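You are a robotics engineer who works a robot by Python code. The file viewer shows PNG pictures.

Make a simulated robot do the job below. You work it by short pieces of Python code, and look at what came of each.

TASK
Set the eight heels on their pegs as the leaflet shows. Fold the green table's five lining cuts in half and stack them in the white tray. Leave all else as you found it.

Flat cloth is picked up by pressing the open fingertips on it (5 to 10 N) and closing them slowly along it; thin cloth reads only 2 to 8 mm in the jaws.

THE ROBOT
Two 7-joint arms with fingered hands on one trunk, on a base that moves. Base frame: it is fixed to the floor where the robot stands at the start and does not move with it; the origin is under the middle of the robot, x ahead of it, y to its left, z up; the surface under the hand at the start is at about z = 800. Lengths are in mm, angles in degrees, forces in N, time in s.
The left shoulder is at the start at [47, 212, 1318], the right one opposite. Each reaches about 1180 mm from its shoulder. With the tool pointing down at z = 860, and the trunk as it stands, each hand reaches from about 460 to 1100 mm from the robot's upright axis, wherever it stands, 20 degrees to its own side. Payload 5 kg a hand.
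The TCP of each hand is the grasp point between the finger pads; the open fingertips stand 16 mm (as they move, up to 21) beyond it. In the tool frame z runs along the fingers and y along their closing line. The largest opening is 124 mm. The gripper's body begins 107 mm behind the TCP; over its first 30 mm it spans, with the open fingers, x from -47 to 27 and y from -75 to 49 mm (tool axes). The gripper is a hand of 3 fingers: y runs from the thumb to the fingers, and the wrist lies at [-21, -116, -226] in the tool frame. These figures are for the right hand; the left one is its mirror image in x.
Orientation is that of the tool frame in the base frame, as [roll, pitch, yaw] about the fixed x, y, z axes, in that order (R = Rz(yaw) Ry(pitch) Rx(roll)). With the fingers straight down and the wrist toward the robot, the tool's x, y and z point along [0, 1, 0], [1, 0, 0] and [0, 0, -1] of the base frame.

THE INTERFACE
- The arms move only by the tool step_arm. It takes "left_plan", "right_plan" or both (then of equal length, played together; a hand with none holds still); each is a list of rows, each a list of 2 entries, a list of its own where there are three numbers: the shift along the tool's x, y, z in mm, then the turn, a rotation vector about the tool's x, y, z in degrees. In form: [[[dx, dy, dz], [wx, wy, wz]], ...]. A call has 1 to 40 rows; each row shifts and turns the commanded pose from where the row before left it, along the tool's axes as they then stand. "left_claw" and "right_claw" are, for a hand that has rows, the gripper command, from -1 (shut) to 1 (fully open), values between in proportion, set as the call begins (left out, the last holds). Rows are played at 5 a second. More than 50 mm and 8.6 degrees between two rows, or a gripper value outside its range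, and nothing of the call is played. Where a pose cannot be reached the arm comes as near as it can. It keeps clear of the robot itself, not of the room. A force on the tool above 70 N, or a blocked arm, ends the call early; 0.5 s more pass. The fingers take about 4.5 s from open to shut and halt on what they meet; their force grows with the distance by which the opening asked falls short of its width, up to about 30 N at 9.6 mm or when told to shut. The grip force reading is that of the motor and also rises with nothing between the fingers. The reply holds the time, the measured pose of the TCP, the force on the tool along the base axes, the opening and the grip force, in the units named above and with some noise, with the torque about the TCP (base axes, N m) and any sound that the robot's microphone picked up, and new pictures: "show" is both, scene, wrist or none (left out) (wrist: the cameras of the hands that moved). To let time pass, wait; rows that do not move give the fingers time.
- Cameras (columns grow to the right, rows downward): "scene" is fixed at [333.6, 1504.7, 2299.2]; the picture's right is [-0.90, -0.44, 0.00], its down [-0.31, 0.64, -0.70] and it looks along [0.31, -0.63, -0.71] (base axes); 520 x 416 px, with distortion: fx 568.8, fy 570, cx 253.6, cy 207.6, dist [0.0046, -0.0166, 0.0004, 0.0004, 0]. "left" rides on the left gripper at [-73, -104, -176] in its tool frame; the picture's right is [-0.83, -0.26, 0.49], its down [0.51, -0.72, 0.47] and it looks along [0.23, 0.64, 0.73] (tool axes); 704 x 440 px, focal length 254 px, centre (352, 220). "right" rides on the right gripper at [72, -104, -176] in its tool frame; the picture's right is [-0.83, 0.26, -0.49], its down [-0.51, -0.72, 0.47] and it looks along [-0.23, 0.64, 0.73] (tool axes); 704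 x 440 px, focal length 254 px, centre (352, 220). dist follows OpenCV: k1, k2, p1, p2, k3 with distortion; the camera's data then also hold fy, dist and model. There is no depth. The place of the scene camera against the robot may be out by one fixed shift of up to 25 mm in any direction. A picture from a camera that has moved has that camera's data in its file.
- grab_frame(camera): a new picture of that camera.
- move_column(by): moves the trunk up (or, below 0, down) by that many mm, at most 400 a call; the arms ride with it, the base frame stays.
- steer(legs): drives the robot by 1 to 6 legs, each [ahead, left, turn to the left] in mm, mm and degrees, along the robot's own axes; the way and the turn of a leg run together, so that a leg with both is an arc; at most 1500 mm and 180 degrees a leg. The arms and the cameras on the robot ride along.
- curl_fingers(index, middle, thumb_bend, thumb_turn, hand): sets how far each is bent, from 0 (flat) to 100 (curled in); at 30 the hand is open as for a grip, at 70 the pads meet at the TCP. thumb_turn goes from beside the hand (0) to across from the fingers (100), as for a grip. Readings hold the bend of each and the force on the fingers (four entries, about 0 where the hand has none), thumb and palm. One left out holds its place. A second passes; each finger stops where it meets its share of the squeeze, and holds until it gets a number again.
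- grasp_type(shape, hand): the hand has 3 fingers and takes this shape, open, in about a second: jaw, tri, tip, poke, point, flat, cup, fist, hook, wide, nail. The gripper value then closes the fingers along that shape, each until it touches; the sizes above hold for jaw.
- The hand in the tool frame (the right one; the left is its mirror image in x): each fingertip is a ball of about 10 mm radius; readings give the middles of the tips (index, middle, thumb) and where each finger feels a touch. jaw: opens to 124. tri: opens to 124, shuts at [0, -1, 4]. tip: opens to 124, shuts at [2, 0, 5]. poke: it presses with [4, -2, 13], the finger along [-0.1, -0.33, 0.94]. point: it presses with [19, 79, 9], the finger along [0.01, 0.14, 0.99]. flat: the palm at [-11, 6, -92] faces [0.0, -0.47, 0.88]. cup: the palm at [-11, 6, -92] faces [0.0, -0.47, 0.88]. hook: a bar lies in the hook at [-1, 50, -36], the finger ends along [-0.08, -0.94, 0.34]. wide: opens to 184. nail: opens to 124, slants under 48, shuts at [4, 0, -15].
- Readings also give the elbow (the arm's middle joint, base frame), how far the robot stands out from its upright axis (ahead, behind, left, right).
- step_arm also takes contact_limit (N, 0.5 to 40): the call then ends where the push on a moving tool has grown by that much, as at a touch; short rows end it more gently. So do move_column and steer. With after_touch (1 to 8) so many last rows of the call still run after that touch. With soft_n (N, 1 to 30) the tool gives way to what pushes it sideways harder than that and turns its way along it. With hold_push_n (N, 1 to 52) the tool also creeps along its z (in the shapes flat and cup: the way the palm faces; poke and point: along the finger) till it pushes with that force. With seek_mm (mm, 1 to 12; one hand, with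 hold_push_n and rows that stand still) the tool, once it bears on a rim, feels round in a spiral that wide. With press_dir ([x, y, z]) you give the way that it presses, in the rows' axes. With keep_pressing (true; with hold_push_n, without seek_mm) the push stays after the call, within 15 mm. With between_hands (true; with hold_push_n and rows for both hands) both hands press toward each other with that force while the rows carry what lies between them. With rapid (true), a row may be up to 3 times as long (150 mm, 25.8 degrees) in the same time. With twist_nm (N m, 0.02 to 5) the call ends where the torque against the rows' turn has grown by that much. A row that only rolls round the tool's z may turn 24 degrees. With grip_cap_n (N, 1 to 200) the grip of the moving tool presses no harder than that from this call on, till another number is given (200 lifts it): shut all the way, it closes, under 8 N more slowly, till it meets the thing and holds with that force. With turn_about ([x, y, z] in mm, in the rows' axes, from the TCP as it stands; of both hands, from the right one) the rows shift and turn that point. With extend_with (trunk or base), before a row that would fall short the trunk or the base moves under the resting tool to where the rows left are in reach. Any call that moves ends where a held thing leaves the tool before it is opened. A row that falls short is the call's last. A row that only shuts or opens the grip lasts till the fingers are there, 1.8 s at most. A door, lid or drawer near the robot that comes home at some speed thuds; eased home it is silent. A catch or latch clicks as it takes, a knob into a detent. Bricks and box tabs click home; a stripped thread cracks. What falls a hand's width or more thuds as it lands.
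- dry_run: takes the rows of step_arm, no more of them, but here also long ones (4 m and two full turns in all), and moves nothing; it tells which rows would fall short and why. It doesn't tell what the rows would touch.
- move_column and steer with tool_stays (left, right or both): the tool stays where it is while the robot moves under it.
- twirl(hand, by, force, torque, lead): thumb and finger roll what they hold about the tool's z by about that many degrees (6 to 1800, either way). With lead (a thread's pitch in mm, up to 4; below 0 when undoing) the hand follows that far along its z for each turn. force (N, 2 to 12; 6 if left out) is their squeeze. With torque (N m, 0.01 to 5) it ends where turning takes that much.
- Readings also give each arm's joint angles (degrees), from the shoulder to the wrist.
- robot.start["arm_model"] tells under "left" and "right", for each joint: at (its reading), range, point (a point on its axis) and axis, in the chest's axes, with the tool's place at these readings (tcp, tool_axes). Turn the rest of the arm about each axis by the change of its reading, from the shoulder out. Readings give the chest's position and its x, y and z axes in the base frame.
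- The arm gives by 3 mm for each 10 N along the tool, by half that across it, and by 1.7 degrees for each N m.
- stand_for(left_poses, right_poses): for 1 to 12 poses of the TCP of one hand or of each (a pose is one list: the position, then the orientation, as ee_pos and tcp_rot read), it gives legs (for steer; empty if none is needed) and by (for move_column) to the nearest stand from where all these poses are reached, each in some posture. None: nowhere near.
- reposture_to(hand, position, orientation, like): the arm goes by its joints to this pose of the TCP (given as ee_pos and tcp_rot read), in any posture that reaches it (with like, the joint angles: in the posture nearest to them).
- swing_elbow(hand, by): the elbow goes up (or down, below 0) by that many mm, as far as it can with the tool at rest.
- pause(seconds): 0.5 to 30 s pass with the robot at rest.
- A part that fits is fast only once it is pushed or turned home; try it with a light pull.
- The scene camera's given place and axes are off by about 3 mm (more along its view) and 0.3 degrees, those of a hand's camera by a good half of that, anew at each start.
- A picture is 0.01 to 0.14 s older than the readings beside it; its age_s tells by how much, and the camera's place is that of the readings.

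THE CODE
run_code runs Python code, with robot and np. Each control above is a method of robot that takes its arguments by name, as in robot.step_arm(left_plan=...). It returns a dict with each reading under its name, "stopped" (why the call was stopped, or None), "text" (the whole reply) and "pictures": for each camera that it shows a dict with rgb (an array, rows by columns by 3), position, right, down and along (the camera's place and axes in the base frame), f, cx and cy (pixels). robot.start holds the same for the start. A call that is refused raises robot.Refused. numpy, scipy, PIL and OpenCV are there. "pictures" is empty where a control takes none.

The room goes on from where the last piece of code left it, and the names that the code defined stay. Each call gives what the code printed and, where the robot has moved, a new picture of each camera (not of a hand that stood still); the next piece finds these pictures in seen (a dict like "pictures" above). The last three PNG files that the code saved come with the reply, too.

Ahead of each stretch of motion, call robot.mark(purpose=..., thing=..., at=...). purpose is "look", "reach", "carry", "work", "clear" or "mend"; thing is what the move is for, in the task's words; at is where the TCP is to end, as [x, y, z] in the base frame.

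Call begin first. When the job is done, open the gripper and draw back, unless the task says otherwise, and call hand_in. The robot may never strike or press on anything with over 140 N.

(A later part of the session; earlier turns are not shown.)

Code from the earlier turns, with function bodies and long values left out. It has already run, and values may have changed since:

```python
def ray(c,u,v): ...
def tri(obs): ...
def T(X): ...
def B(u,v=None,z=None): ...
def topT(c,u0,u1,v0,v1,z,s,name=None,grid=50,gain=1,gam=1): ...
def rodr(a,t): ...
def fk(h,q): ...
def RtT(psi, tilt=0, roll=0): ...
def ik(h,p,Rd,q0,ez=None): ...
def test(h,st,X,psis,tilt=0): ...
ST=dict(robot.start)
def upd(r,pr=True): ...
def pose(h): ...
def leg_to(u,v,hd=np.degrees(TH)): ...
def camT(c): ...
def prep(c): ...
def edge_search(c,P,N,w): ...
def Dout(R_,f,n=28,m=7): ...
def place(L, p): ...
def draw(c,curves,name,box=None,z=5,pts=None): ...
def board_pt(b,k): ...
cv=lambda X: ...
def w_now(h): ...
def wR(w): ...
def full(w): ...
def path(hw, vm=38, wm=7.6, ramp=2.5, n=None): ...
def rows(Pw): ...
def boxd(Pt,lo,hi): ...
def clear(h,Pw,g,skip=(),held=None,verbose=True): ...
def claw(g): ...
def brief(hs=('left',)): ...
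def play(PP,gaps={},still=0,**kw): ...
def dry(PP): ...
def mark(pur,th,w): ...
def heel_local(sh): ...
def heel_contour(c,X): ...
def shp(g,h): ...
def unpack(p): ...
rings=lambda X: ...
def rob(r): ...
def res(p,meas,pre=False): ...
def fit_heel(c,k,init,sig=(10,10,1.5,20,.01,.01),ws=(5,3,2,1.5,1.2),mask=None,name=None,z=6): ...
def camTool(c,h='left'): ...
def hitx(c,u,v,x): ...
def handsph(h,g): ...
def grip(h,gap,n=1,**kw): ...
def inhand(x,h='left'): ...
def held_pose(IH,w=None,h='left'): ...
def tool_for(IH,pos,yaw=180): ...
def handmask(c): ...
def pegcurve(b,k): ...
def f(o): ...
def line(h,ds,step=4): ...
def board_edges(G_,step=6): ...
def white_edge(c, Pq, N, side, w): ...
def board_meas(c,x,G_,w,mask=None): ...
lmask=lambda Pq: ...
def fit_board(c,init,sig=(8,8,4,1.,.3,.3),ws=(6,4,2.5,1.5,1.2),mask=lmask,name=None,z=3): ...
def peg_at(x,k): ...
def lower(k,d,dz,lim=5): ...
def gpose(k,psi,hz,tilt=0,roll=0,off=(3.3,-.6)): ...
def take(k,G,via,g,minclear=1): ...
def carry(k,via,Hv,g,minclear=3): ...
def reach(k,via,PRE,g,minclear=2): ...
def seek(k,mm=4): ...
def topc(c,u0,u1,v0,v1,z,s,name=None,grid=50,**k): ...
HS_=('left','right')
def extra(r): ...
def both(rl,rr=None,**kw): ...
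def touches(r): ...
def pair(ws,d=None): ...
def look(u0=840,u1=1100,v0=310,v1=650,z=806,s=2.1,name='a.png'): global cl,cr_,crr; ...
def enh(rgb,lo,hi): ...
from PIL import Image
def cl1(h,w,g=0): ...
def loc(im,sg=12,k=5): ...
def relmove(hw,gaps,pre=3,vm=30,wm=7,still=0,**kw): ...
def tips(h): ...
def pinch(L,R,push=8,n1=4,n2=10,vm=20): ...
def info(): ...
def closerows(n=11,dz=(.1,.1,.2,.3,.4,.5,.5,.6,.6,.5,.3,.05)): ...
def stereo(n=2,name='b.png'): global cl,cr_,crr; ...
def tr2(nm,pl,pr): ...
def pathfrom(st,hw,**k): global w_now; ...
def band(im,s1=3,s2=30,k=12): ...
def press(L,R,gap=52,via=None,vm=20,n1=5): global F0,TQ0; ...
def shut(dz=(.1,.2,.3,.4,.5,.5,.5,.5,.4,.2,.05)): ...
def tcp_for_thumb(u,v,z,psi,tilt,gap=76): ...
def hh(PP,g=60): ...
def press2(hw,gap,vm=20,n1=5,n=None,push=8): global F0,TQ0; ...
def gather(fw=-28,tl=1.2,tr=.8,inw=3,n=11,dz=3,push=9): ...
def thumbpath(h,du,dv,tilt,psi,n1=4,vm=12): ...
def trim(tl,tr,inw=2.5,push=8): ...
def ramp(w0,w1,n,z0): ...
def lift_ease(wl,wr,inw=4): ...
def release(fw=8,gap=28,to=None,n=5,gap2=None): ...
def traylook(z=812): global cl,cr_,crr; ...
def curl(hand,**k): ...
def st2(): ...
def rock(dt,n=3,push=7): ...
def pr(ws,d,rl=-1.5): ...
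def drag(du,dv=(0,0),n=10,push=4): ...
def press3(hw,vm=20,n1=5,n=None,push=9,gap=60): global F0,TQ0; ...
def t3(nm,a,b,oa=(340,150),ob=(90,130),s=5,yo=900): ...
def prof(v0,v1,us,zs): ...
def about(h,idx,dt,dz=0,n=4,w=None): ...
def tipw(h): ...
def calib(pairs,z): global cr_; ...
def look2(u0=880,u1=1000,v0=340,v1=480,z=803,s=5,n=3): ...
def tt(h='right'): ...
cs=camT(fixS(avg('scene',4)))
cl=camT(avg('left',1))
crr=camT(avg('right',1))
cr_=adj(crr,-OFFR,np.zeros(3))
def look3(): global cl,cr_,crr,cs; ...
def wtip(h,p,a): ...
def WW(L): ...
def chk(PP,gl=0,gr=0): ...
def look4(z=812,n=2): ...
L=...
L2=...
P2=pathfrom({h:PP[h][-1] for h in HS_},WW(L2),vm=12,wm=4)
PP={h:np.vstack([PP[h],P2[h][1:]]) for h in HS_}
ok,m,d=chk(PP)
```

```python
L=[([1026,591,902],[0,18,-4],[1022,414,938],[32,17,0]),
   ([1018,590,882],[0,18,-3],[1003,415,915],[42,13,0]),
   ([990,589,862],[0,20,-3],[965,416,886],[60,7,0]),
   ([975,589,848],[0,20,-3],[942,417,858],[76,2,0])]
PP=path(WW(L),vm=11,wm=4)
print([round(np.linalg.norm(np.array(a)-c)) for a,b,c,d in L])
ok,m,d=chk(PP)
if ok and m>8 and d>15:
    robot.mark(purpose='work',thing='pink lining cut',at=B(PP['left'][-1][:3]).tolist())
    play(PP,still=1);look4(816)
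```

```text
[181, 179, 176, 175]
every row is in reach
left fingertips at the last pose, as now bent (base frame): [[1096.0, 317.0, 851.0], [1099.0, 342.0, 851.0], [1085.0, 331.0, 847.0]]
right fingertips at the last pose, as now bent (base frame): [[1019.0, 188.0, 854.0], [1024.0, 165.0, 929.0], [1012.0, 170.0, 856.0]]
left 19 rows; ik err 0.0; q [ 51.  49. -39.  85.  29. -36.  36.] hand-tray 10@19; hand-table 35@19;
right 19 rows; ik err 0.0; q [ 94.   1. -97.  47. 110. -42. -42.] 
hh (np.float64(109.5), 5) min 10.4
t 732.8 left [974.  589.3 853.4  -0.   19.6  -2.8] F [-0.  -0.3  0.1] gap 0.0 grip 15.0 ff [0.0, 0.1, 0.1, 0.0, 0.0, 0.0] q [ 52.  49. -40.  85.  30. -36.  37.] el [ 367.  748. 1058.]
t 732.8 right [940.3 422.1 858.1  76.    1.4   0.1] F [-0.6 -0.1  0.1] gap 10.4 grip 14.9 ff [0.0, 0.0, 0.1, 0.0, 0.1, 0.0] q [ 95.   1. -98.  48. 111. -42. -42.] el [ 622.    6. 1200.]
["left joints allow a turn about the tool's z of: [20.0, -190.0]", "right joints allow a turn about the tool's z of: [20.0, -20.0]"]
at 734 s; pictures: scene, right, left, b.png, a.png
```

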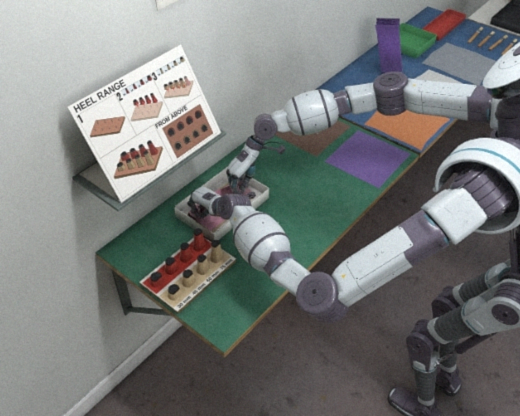

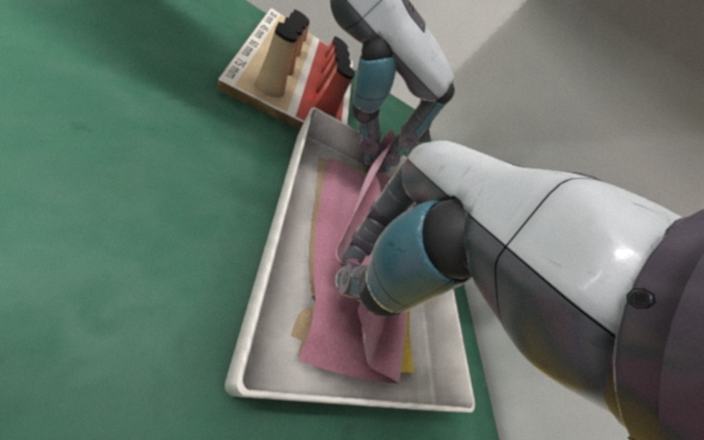

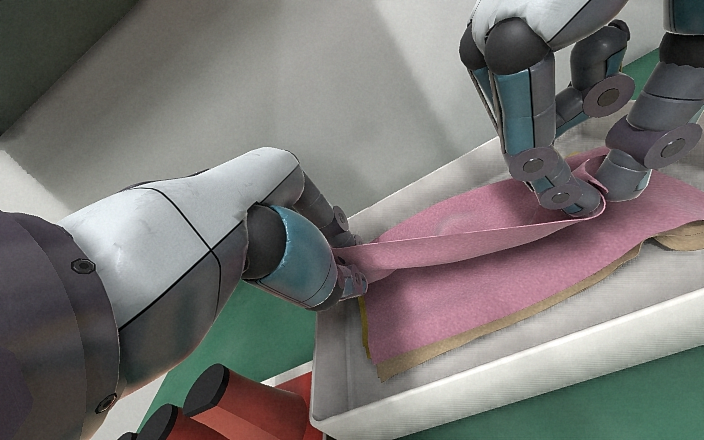

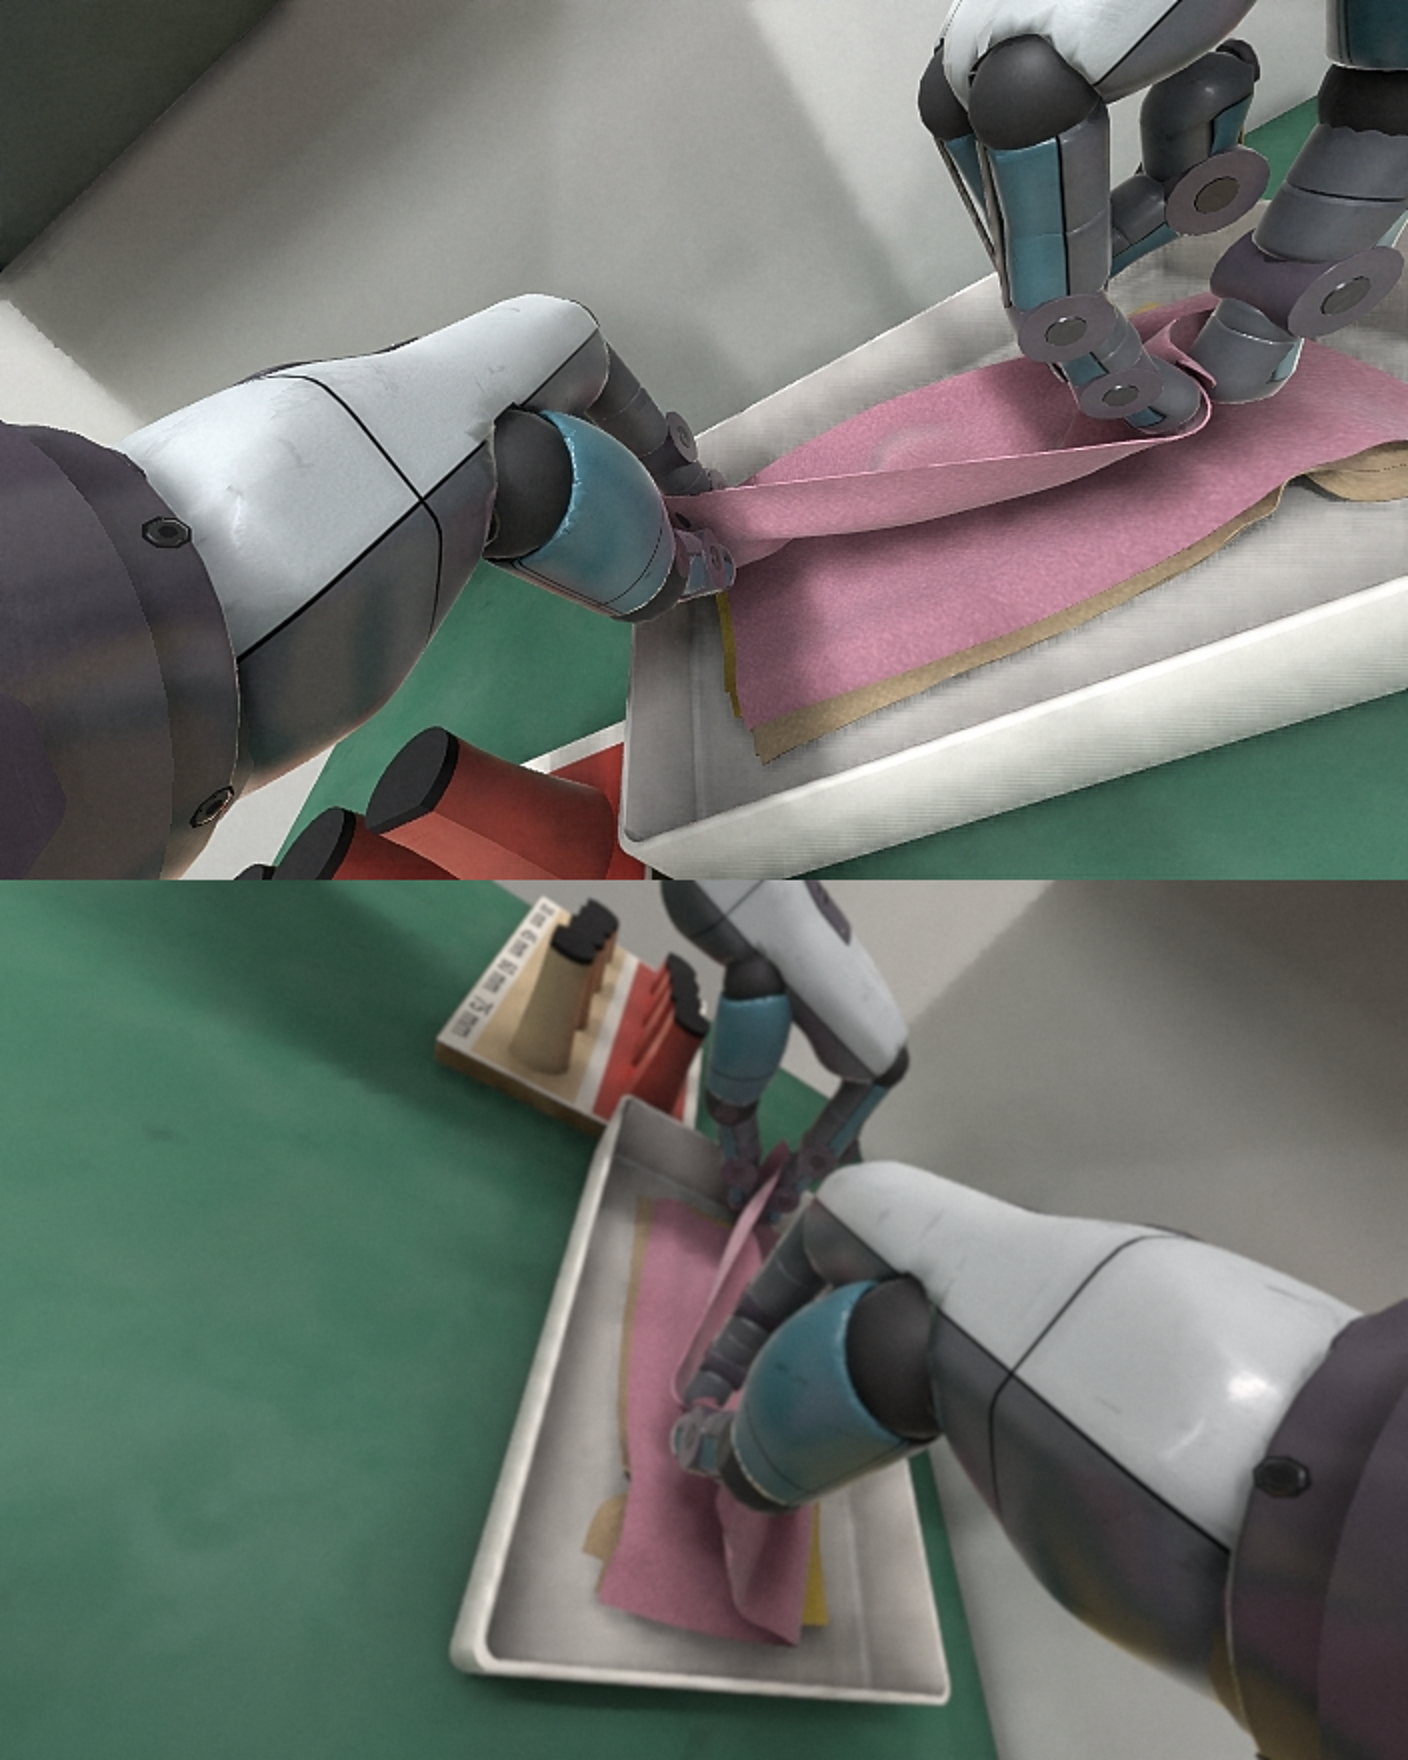

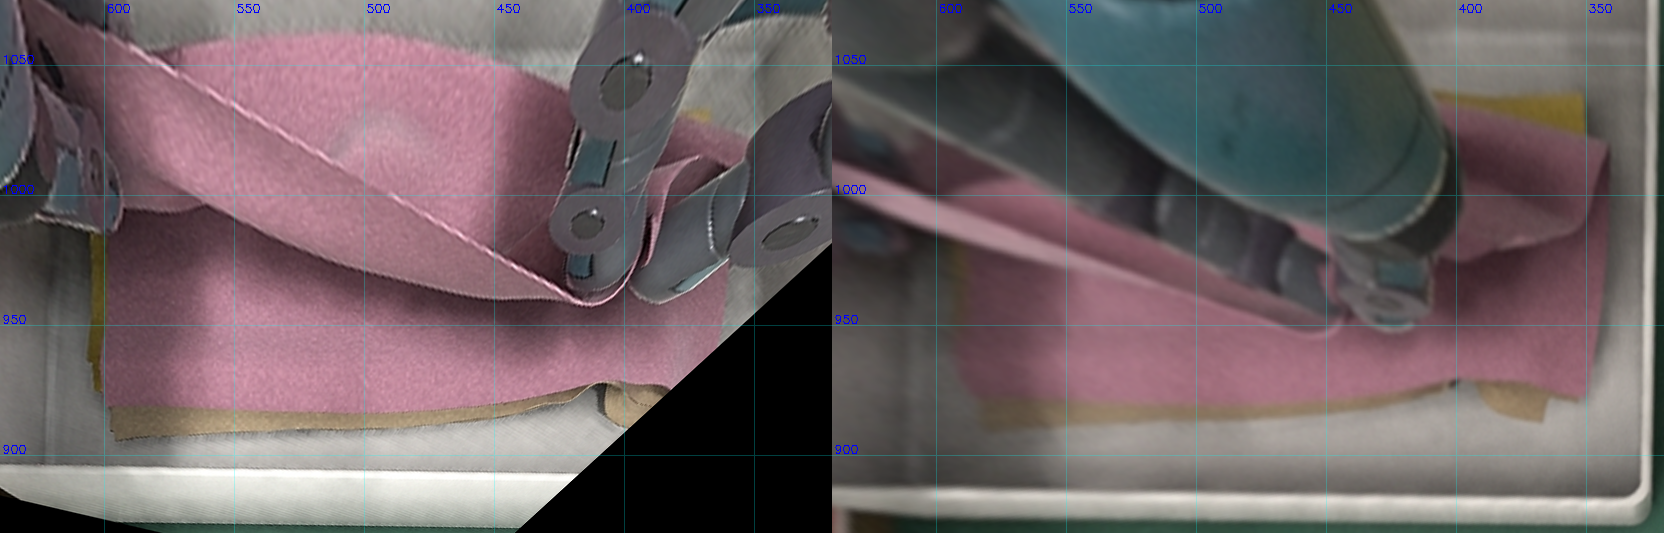

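```python
wl=w_now('left');Rl=wR(wl)
def inplane(c,px,y0):
    d=Rl.T@ray(c,*px);o=Rl.T@(np.array(c['position'])-wl[:3]);return (o+d*(y0-o[1])/d[1]).round(1)
for px in((665,497),(700,492),(740,487),(800,480)):
    print(px,[inplane(cl,(px[0]/2-.25,px[1]/2-.25),y) for y in(-6,-2,2)])
print(ST['left_fingertips'])
# calibrate right cam offset with the stack's left corner and hem notch
for nm,a,b in(('pink BL',(750,727),(655,1198)),('tan BL',(764,765),(640,1198)),('notch',(1290,478),(630,1470)),('hem R',(1180,433),(678,1390))): tr2(nm,a,b)
A=Image.fromarray(cl['rgb'][190:330,300:460]).resize((1280,1120),Image.BICUBIC)
Bq=Image.fromarray(crr['rgb'][110:200,330:430]).resize((1000,900),Image.BICUBIC)
A.save('a.png');Bq.save('b.png')
```

```text
(665, 497) [array([-12.7,  -6. , -52.4]), array([-10.3,  -2. , -47.3]), array([ -7.8,   2. , -42.1])]
(700, 492) [array([-22.2,  -6. , -45.1]), array([-20.1,  -2. , -39.6]), array([-18.1,   2. , -34.2])]
(740, 487) [array([-33.2,  -6. , -36. ]), array([-31.6,  -2. , -30.1]), array([-30. ,   2. , -24.3])]
(800, 480) [array([-50.7,  -6. , -21.1]), array([-49.9,  -2. , -14.7]), array([-49. ,   2. ,  -8.2])]
[[-9.7, 6.5, 6.4], [14.3, 4.1, 4.3], [-0.3, -7.9, 4.3]]
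pink BL [927.7 604.4 800.5] [0.63, 0.33]
tan BL [917.6 604.7 793.5] [1.47, 0.68]
notch [931.6 405.9 809.6] [0.46, 0.25]
hem R [935.8 433.8 845.3] [0.7, 0.36]
at 734 s; pictures: a.png, b.png
```

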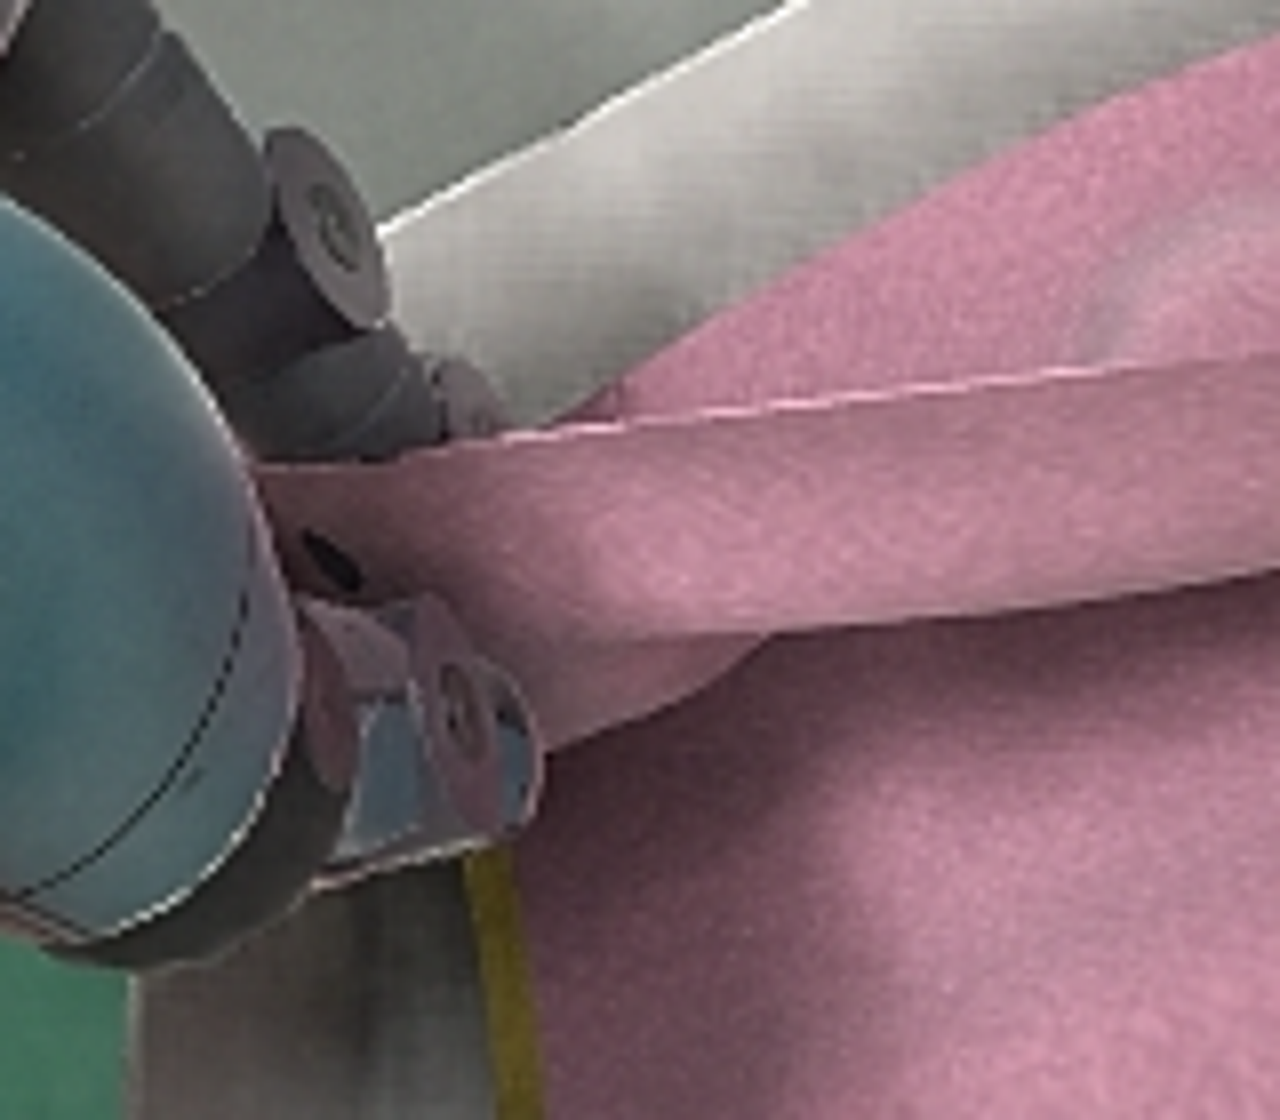

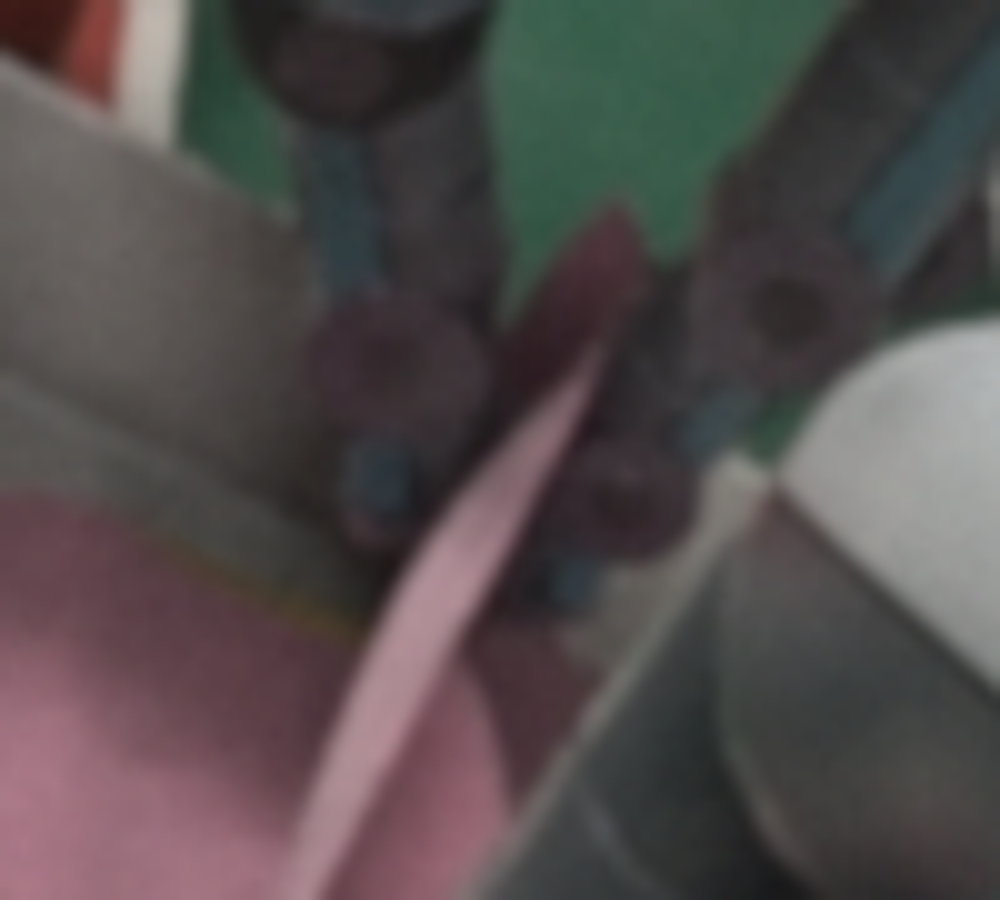

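```python
L=[([969,589,839],[0,9,-2],[934,415,843],[81,-3,0]),
   ([966,589,831],[0,-2,-2],[930,414,833],[84,-7,0])]
PP=path(WW(L),vm=8,wm=4.5)
ok,m,d=chk(PP)
if ok and m>5 and d>15:
    robot.mark(purpose='work',thing='pink lining cut',at=B(PP['left'][-1][:3]).tolist())
    play(PP,still=1);look4(816);print(tipw('left'),tipw('right'))
```

```text
every row is in reach
left fingertips at the last pose, as now bent (base frame): [[1088.0, 319.0, 831.0], [1093.0, 343.0, 832.0], [1077.0, 333.0, 833.0]]
right fingertips at the last pose, as now bent (base frame): [[1007.0, 188.0, 827.0], [1018.0, 177.0, 904.0], [1002.0, 170.0, 831.0]]
left 8 rows; ik err 0.0; q [ 64.  45. -46.  75.  49. -56.  22.] hand-tray 9@8; hand-table 19@8;
right 8 rows; ik err 0.0; q [  94.   -6. -100.   38.  111.  -52.  -50.] hand-table 16@8;
hh (np.float64(91.3), 8) min 9.3
t 736.6 left [968.9 589.2 836.9  -0.   -1.6  -2.2] F [-0.  -1.1 -0.1] gap 0.0 grip 15.1 ff [0.0, 0.0, 0.0, 0.0, 0.0, 0.0] q [ 64.  46. -47.  75.  49. -55.  22.] el [ 430.  725. 1089.]
t 736.6 right [929.5 420.4 832.8  84.   -6.7  -0.2] F [-0.7  1.2  0.2] gap 10.4 grip 15.3 ff [0.0, 0.0, 0.0, 0.0, 0.0, 0.1] q [ 93.  -5. -97.  38. 108. -53. -50.] el [ 614.   55. 1190.]
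["left joints allow a turn about the tool's z of: [80.0, -130.0]", "right joints allow a turn about the tool's z of: [110.0, -10.0]"]
[[975.2, 579.2, 830.7], [972.9, 603.3, 831.9], [960.9, 588.7, 832.8]] [[931.1, 424.2, 830.8], [944.8, 415.0, 907.1], [930.8, 405.5, 834.5]]
at 737 s; pictures: scene, right, left, b.png, a.png
```

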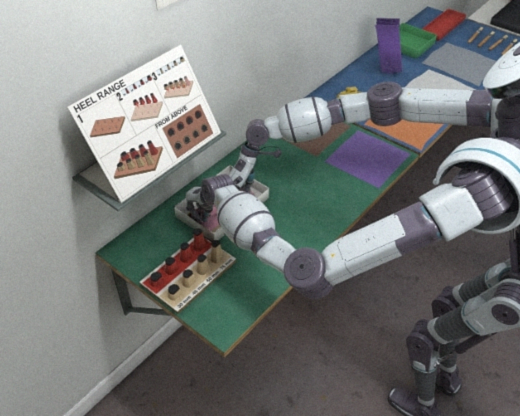

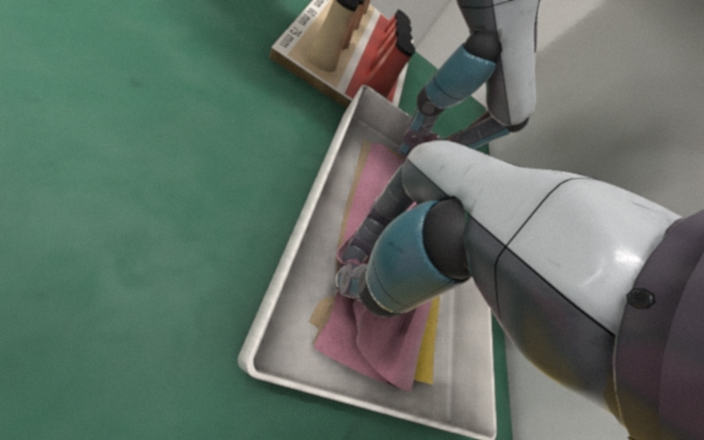

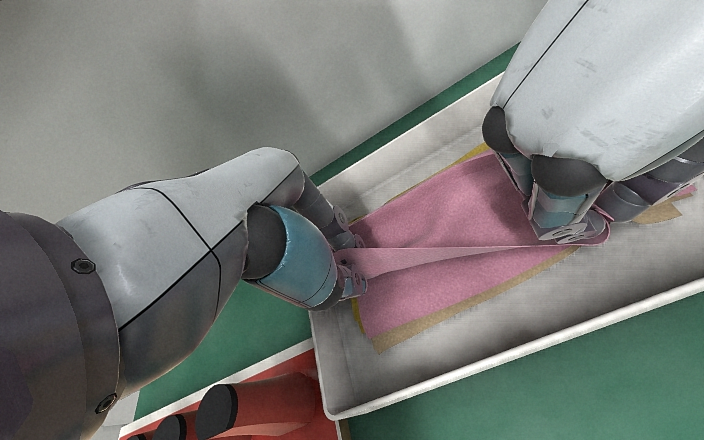

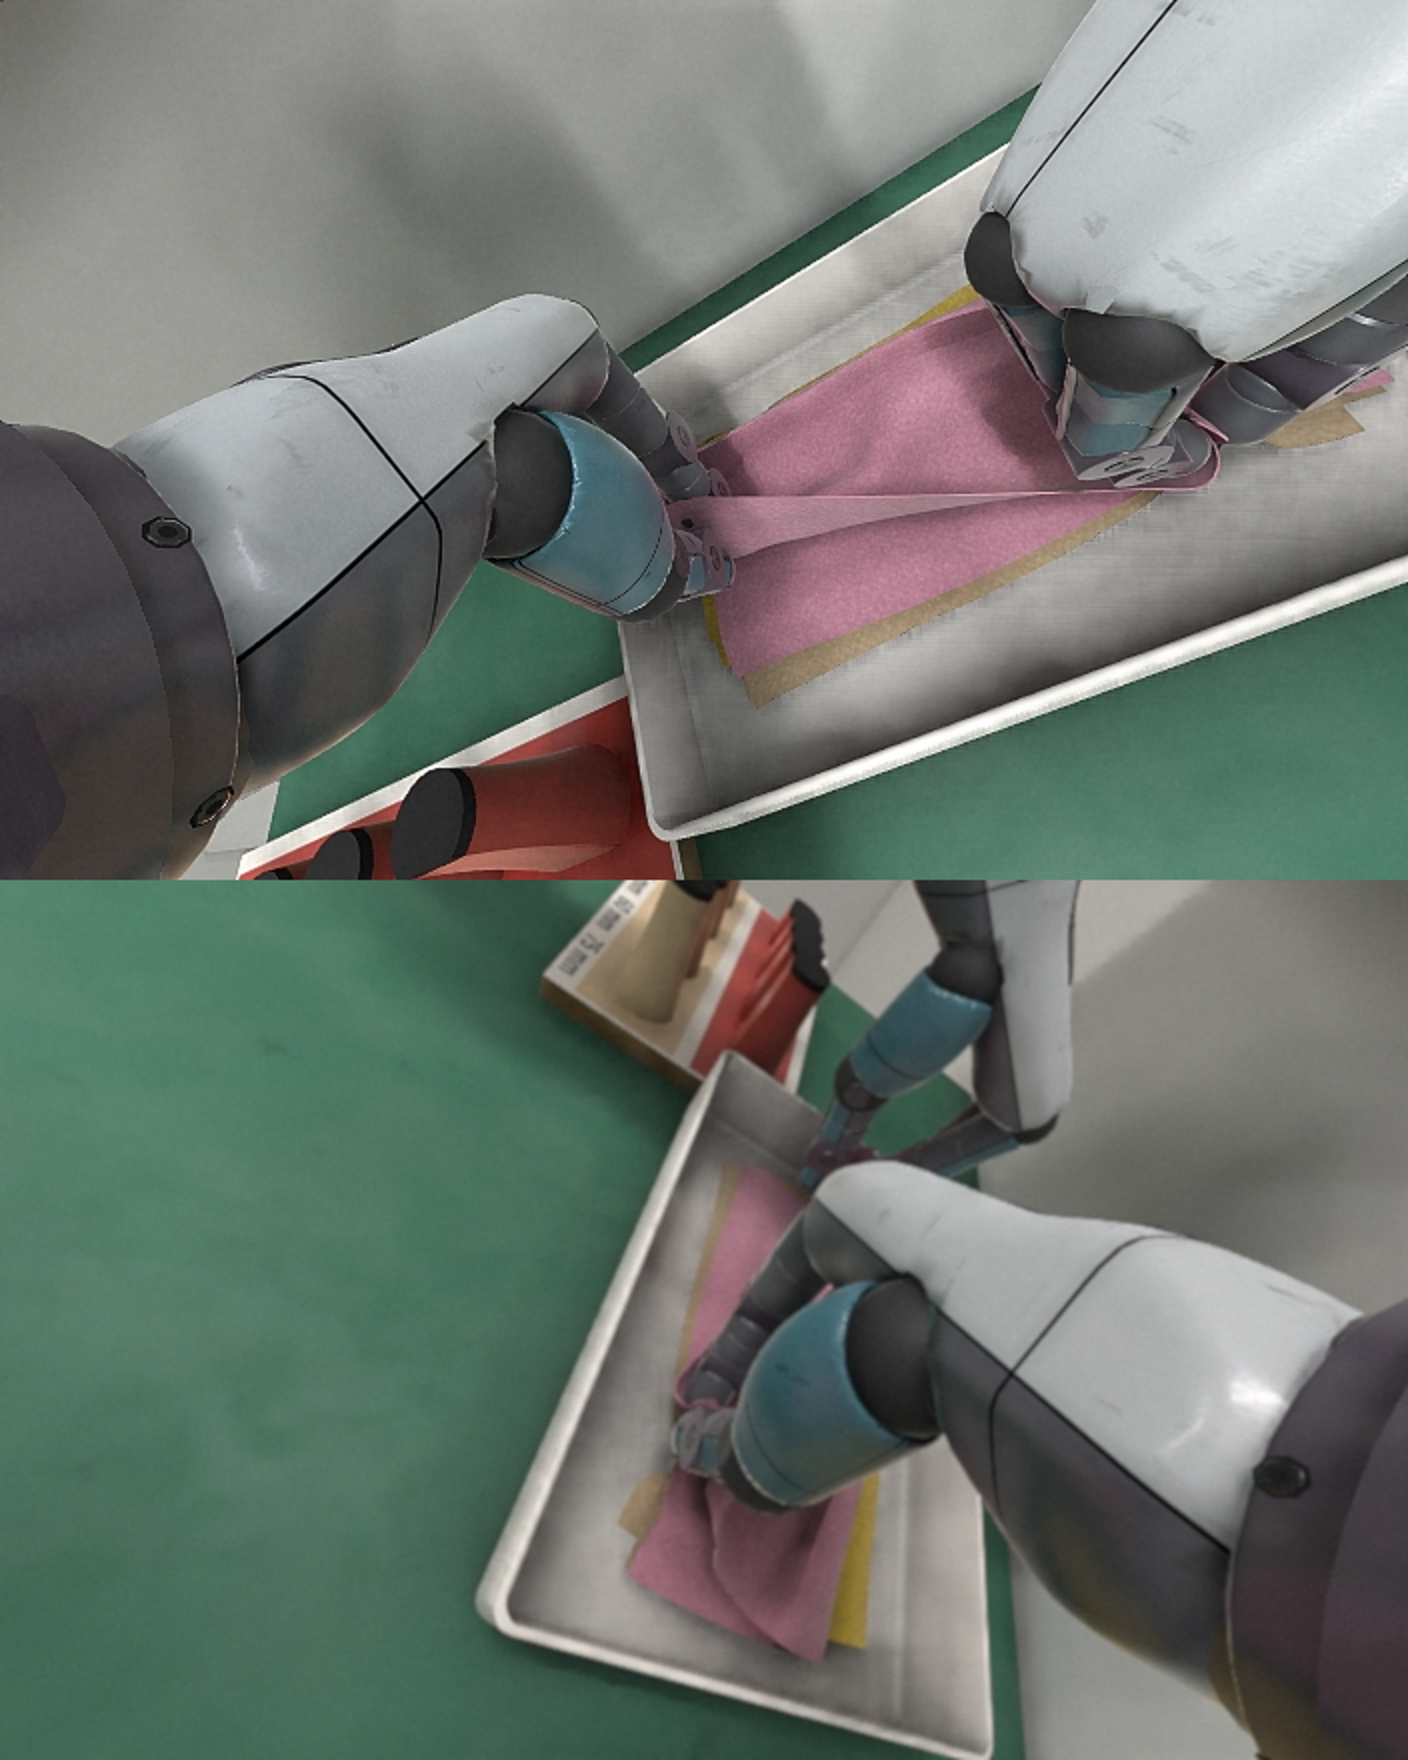

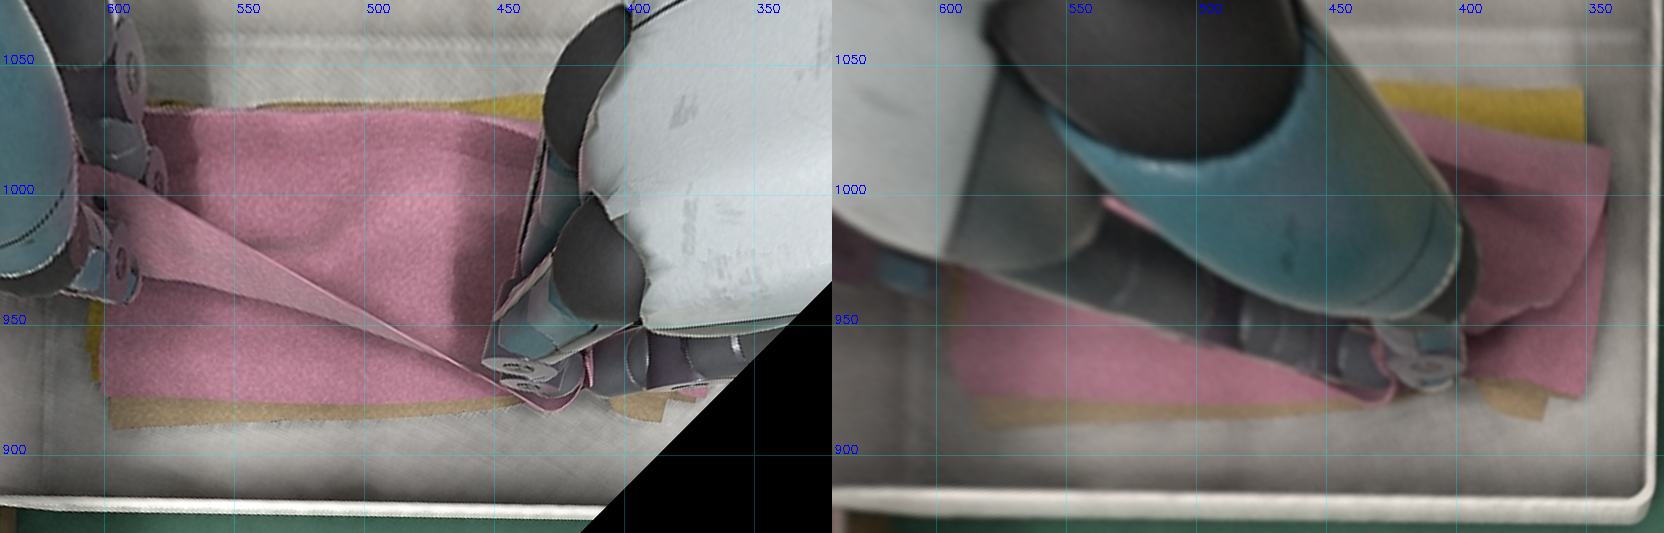

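```python
L=[([990,590,864],[0,14,-3],[968,415,888],[60,6,0]),
   ([1024,591,893],[0,18,-4],[1018,413,922],[34,18,0]),
   ([1042,591,884],[0,18,-4],[1046,411,903],[26,21,0])]
PP=path(WW(L),vm=15,wm=6)
ok,m,d=chk(PP)
if ok and m>8 and d>15:
    robot.mark(purpose='mend',thing='pink lining cut',at=B(PP['left'][-1][:3]).tolist())
    play(PP,still=1);look4(816);print(tipw('left'),tipw('right'))
```

```text
every row is in reach
left fingertips at the last pose, as now bent (base frame): [[1162.0, 302.0, 886.0], [1165.0, 327.0, 886.0], [1151.0, 316.0, 883.0]]
right fingertips at the last pose, as now bent (base frame): [[1125.0, 150.0, 902.0], [1087.0, 126.0, 966.0], [1108.0, 144.0, 897.0]]
left 15 rows; ik err 0.0; q [ 62.  44. -42.  74.  39. -38.  27.] hand-tray 9@0; hand-table 20@0;
right 15 rows; ik err 0.0; q [ 91.   5. -93.  60.  27. -34.  62.] hand-table 16@0;
hh (np.float64(92.0), 0) min 9.3
t 742.1 left [1043.4  592.   889.9   -0.1   17.5   -4. ] F [ 0.1 -0.3  0.5] gap 0.0 grip 14.8 ff [0.0, 0.0, 0.0, 0.1, 0.1, 0.1] q [ 63.  44. -44.  73.  40. -38.  26.] el [ 432.  718. 1082.]
t 742.1 right [1041.2  416.2  901.2   25.9   21.1   -0.1] F [-0.4  0.1 -0.2] gap 10.4 grip 15.6 ff [0.0, 0.0, 0.1, 0.1, 0.0, 0.1] q [  95.    4. -101.   60.   28.  -32.   69.] el [ 623.  -22. 1201.]
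["left joints allow a turn about the tool's z of: [90.0, -140.0]", "right joints allow a turn about the tool's z of: [90.0, -20.0]"]
[[1051.5, 582.0, 886.4], [1048.6, 606.0, 886.0], [1037.1, 591.2, 883.5]] [[1055.0, 416.2, 905.8], [1024.2, 383.9, 969.8], [1041.2, 405.1, 900.4]]
at 742 s; pictures: scene, right, left, b.png, a.png
```

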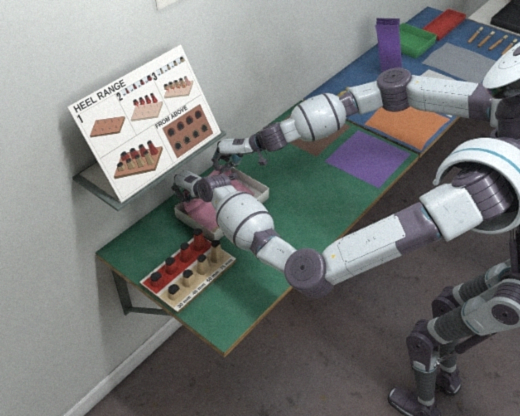

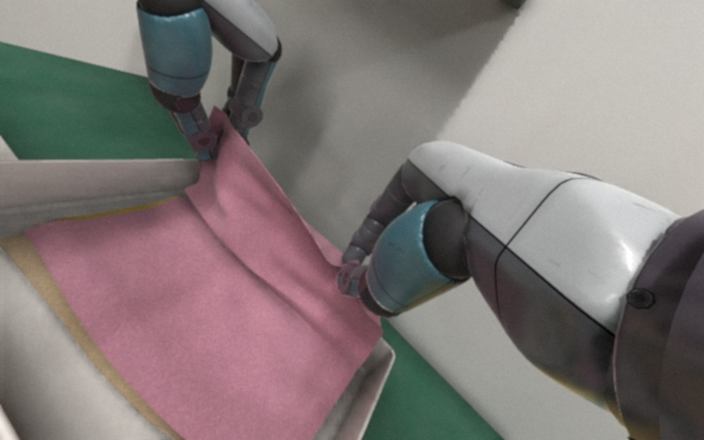

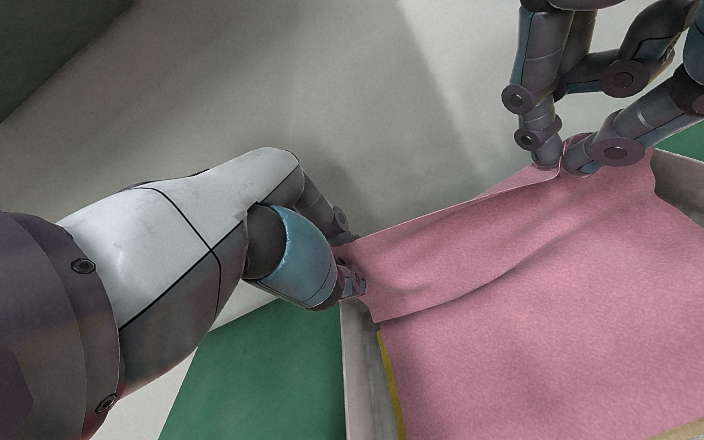

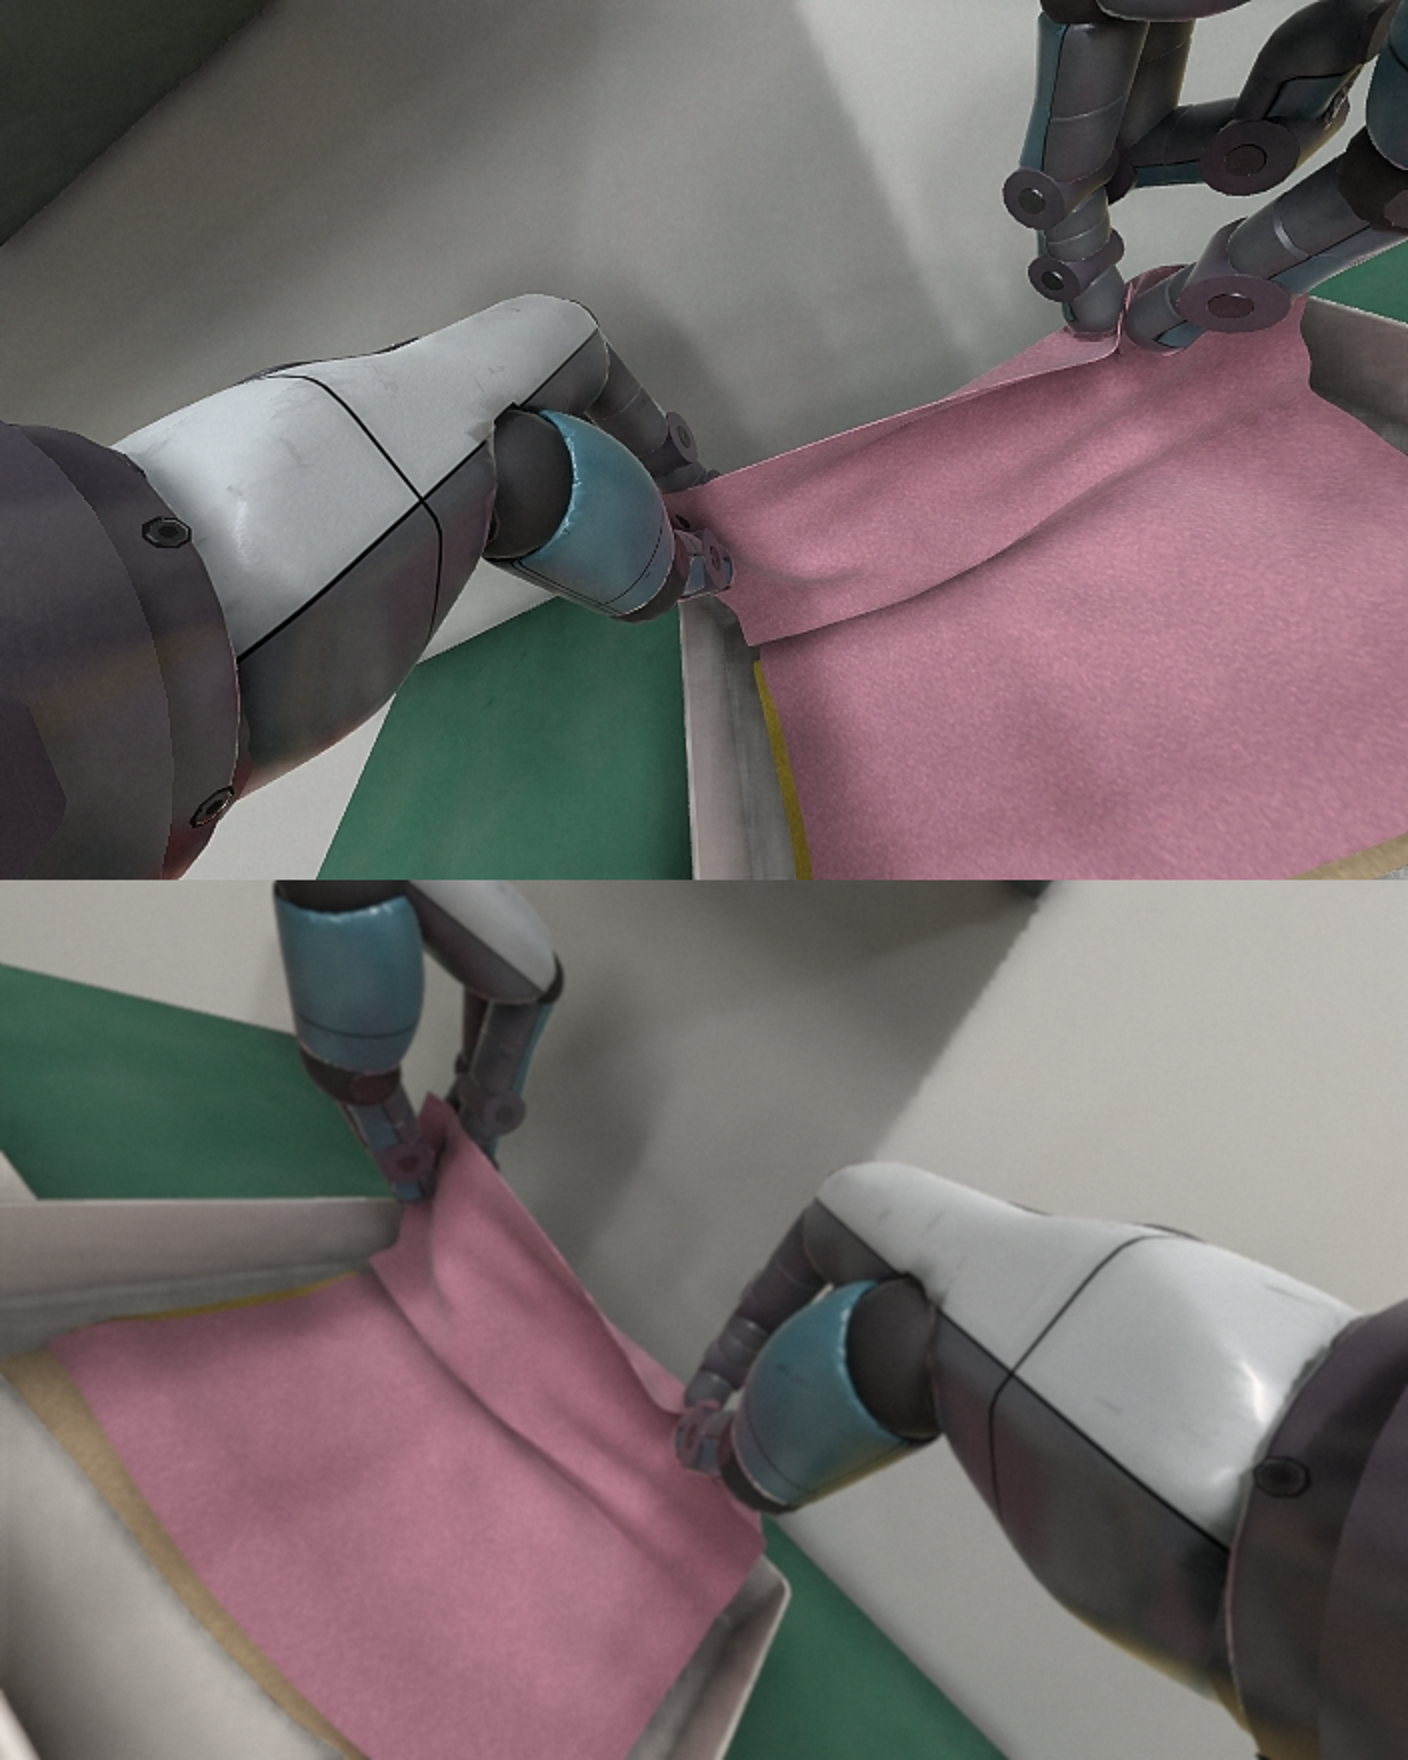

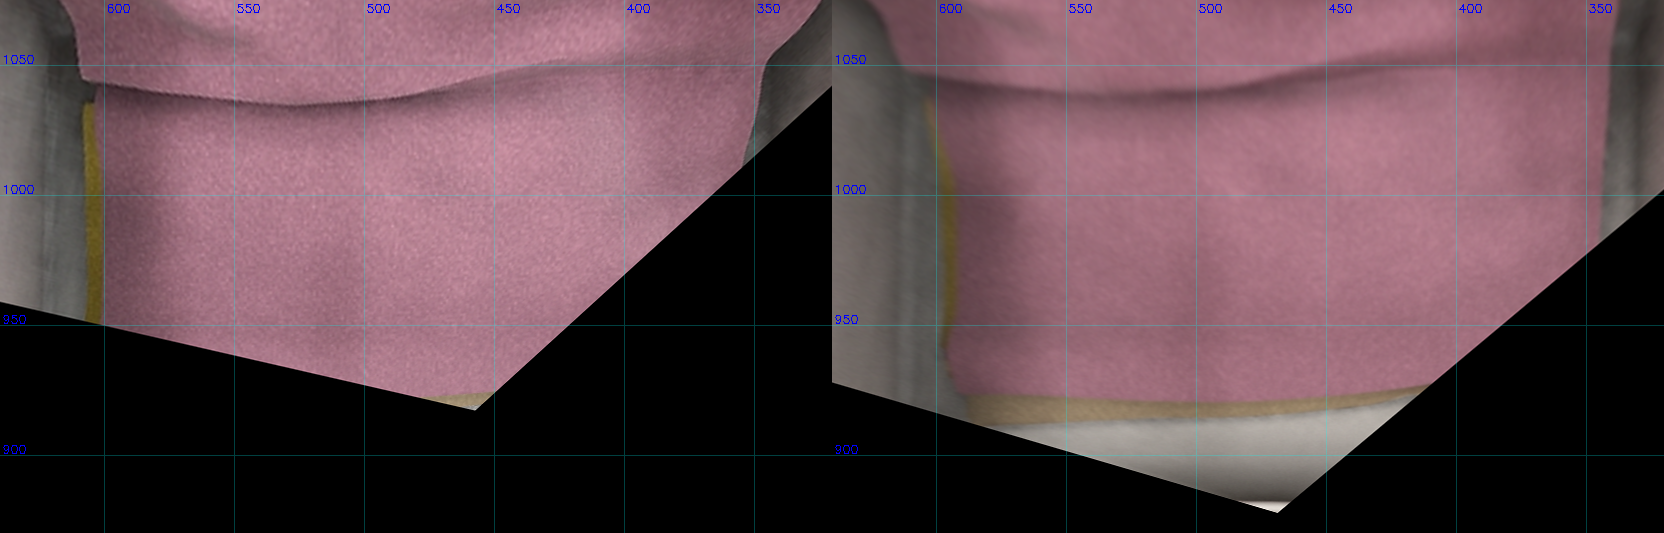

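```python
L=[([1014,591,893],[0,17,-4],[1008,413,918],[38,15,0]),
   ([984,590,872],[0,13,-3],[968,415,888],[60,6,0]),
   ([970,589,838],[0,2,-2],[944,414,845],[80,-3,0])]
PP=path(WW(L),vm=13,wm=6)
ok,m,d=chk(PP)
if ok and m>8 and d>15:
    robot.mark(purpose='work',thing='pink lining cut',at=B(PP['left'][-1][:3]).tolist())
    play(PP,still=1);look4(816);print(tipw('left'),tipw('right'))
```

```text
every row is in reach
left fingertips at the last pose, as now bent (base frame): [[1091.0, 317.0, 837.0], [1095.0, 342.0, 838.0], [1080.0, 332.0, 838.0]]
right fingertips at the last pose, as now bent (base frame): [[1020.0, 185.0, 840.0], [1029.0, 167.0, 915.0], [1015.0, 167.0, 843.0]]
left 14 rows; ik err 0.0; q [ 63.  47. -46.  77.  47. -52.  24.] hand-tray 10@13; hand-table 27@14;
right 14 rows; ik err 0.0; q [ 92.  -3. -93.  40. 106. -51. -47.] hand-table 28@14;
hh (np.float64(96.5), 0) min 9.8
t 745.5 left [970.9 588.7 842.2   0.3   2.3  -1.9] F [ 0.2 -0.4  0.2] gap 0.0 grip 15.3 ff [0.0, 0.0, 0.1, 0.1, 0.1, 0.0] q [ 63.  47. -47.  77.  46. -52.  25.] el [ 419.  732. 1087.]
t 745.5 right [942.4 419.1 843.7  80.   -3.    0.4] F [-0.6  0.   0.1] gap 10.4 grip 14.3 ff [0.0, 0.0, 0.1, 0.0, 0.1, 0.0] q [ 94.  -4. -96.  39. 110. -50. -48.] el [ 617.   42. 1192.]
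["left joints allow a turn about the tool's z of: [90.0, -140.0]", "right joints allow a turn about the tool's z of: [30.0, -10.0]"]
[[977.7, 578.9, 836.4], [975.1, 602.9, 837.6], [963.2, 588.3, 837.6]] [[944.0, 423.0, 842.6], [957.9, 408.3, 918.1], [945.1, 404.7, 846.7]]
at 746 s; pictures: scene, right, left, b.png, a.png
```

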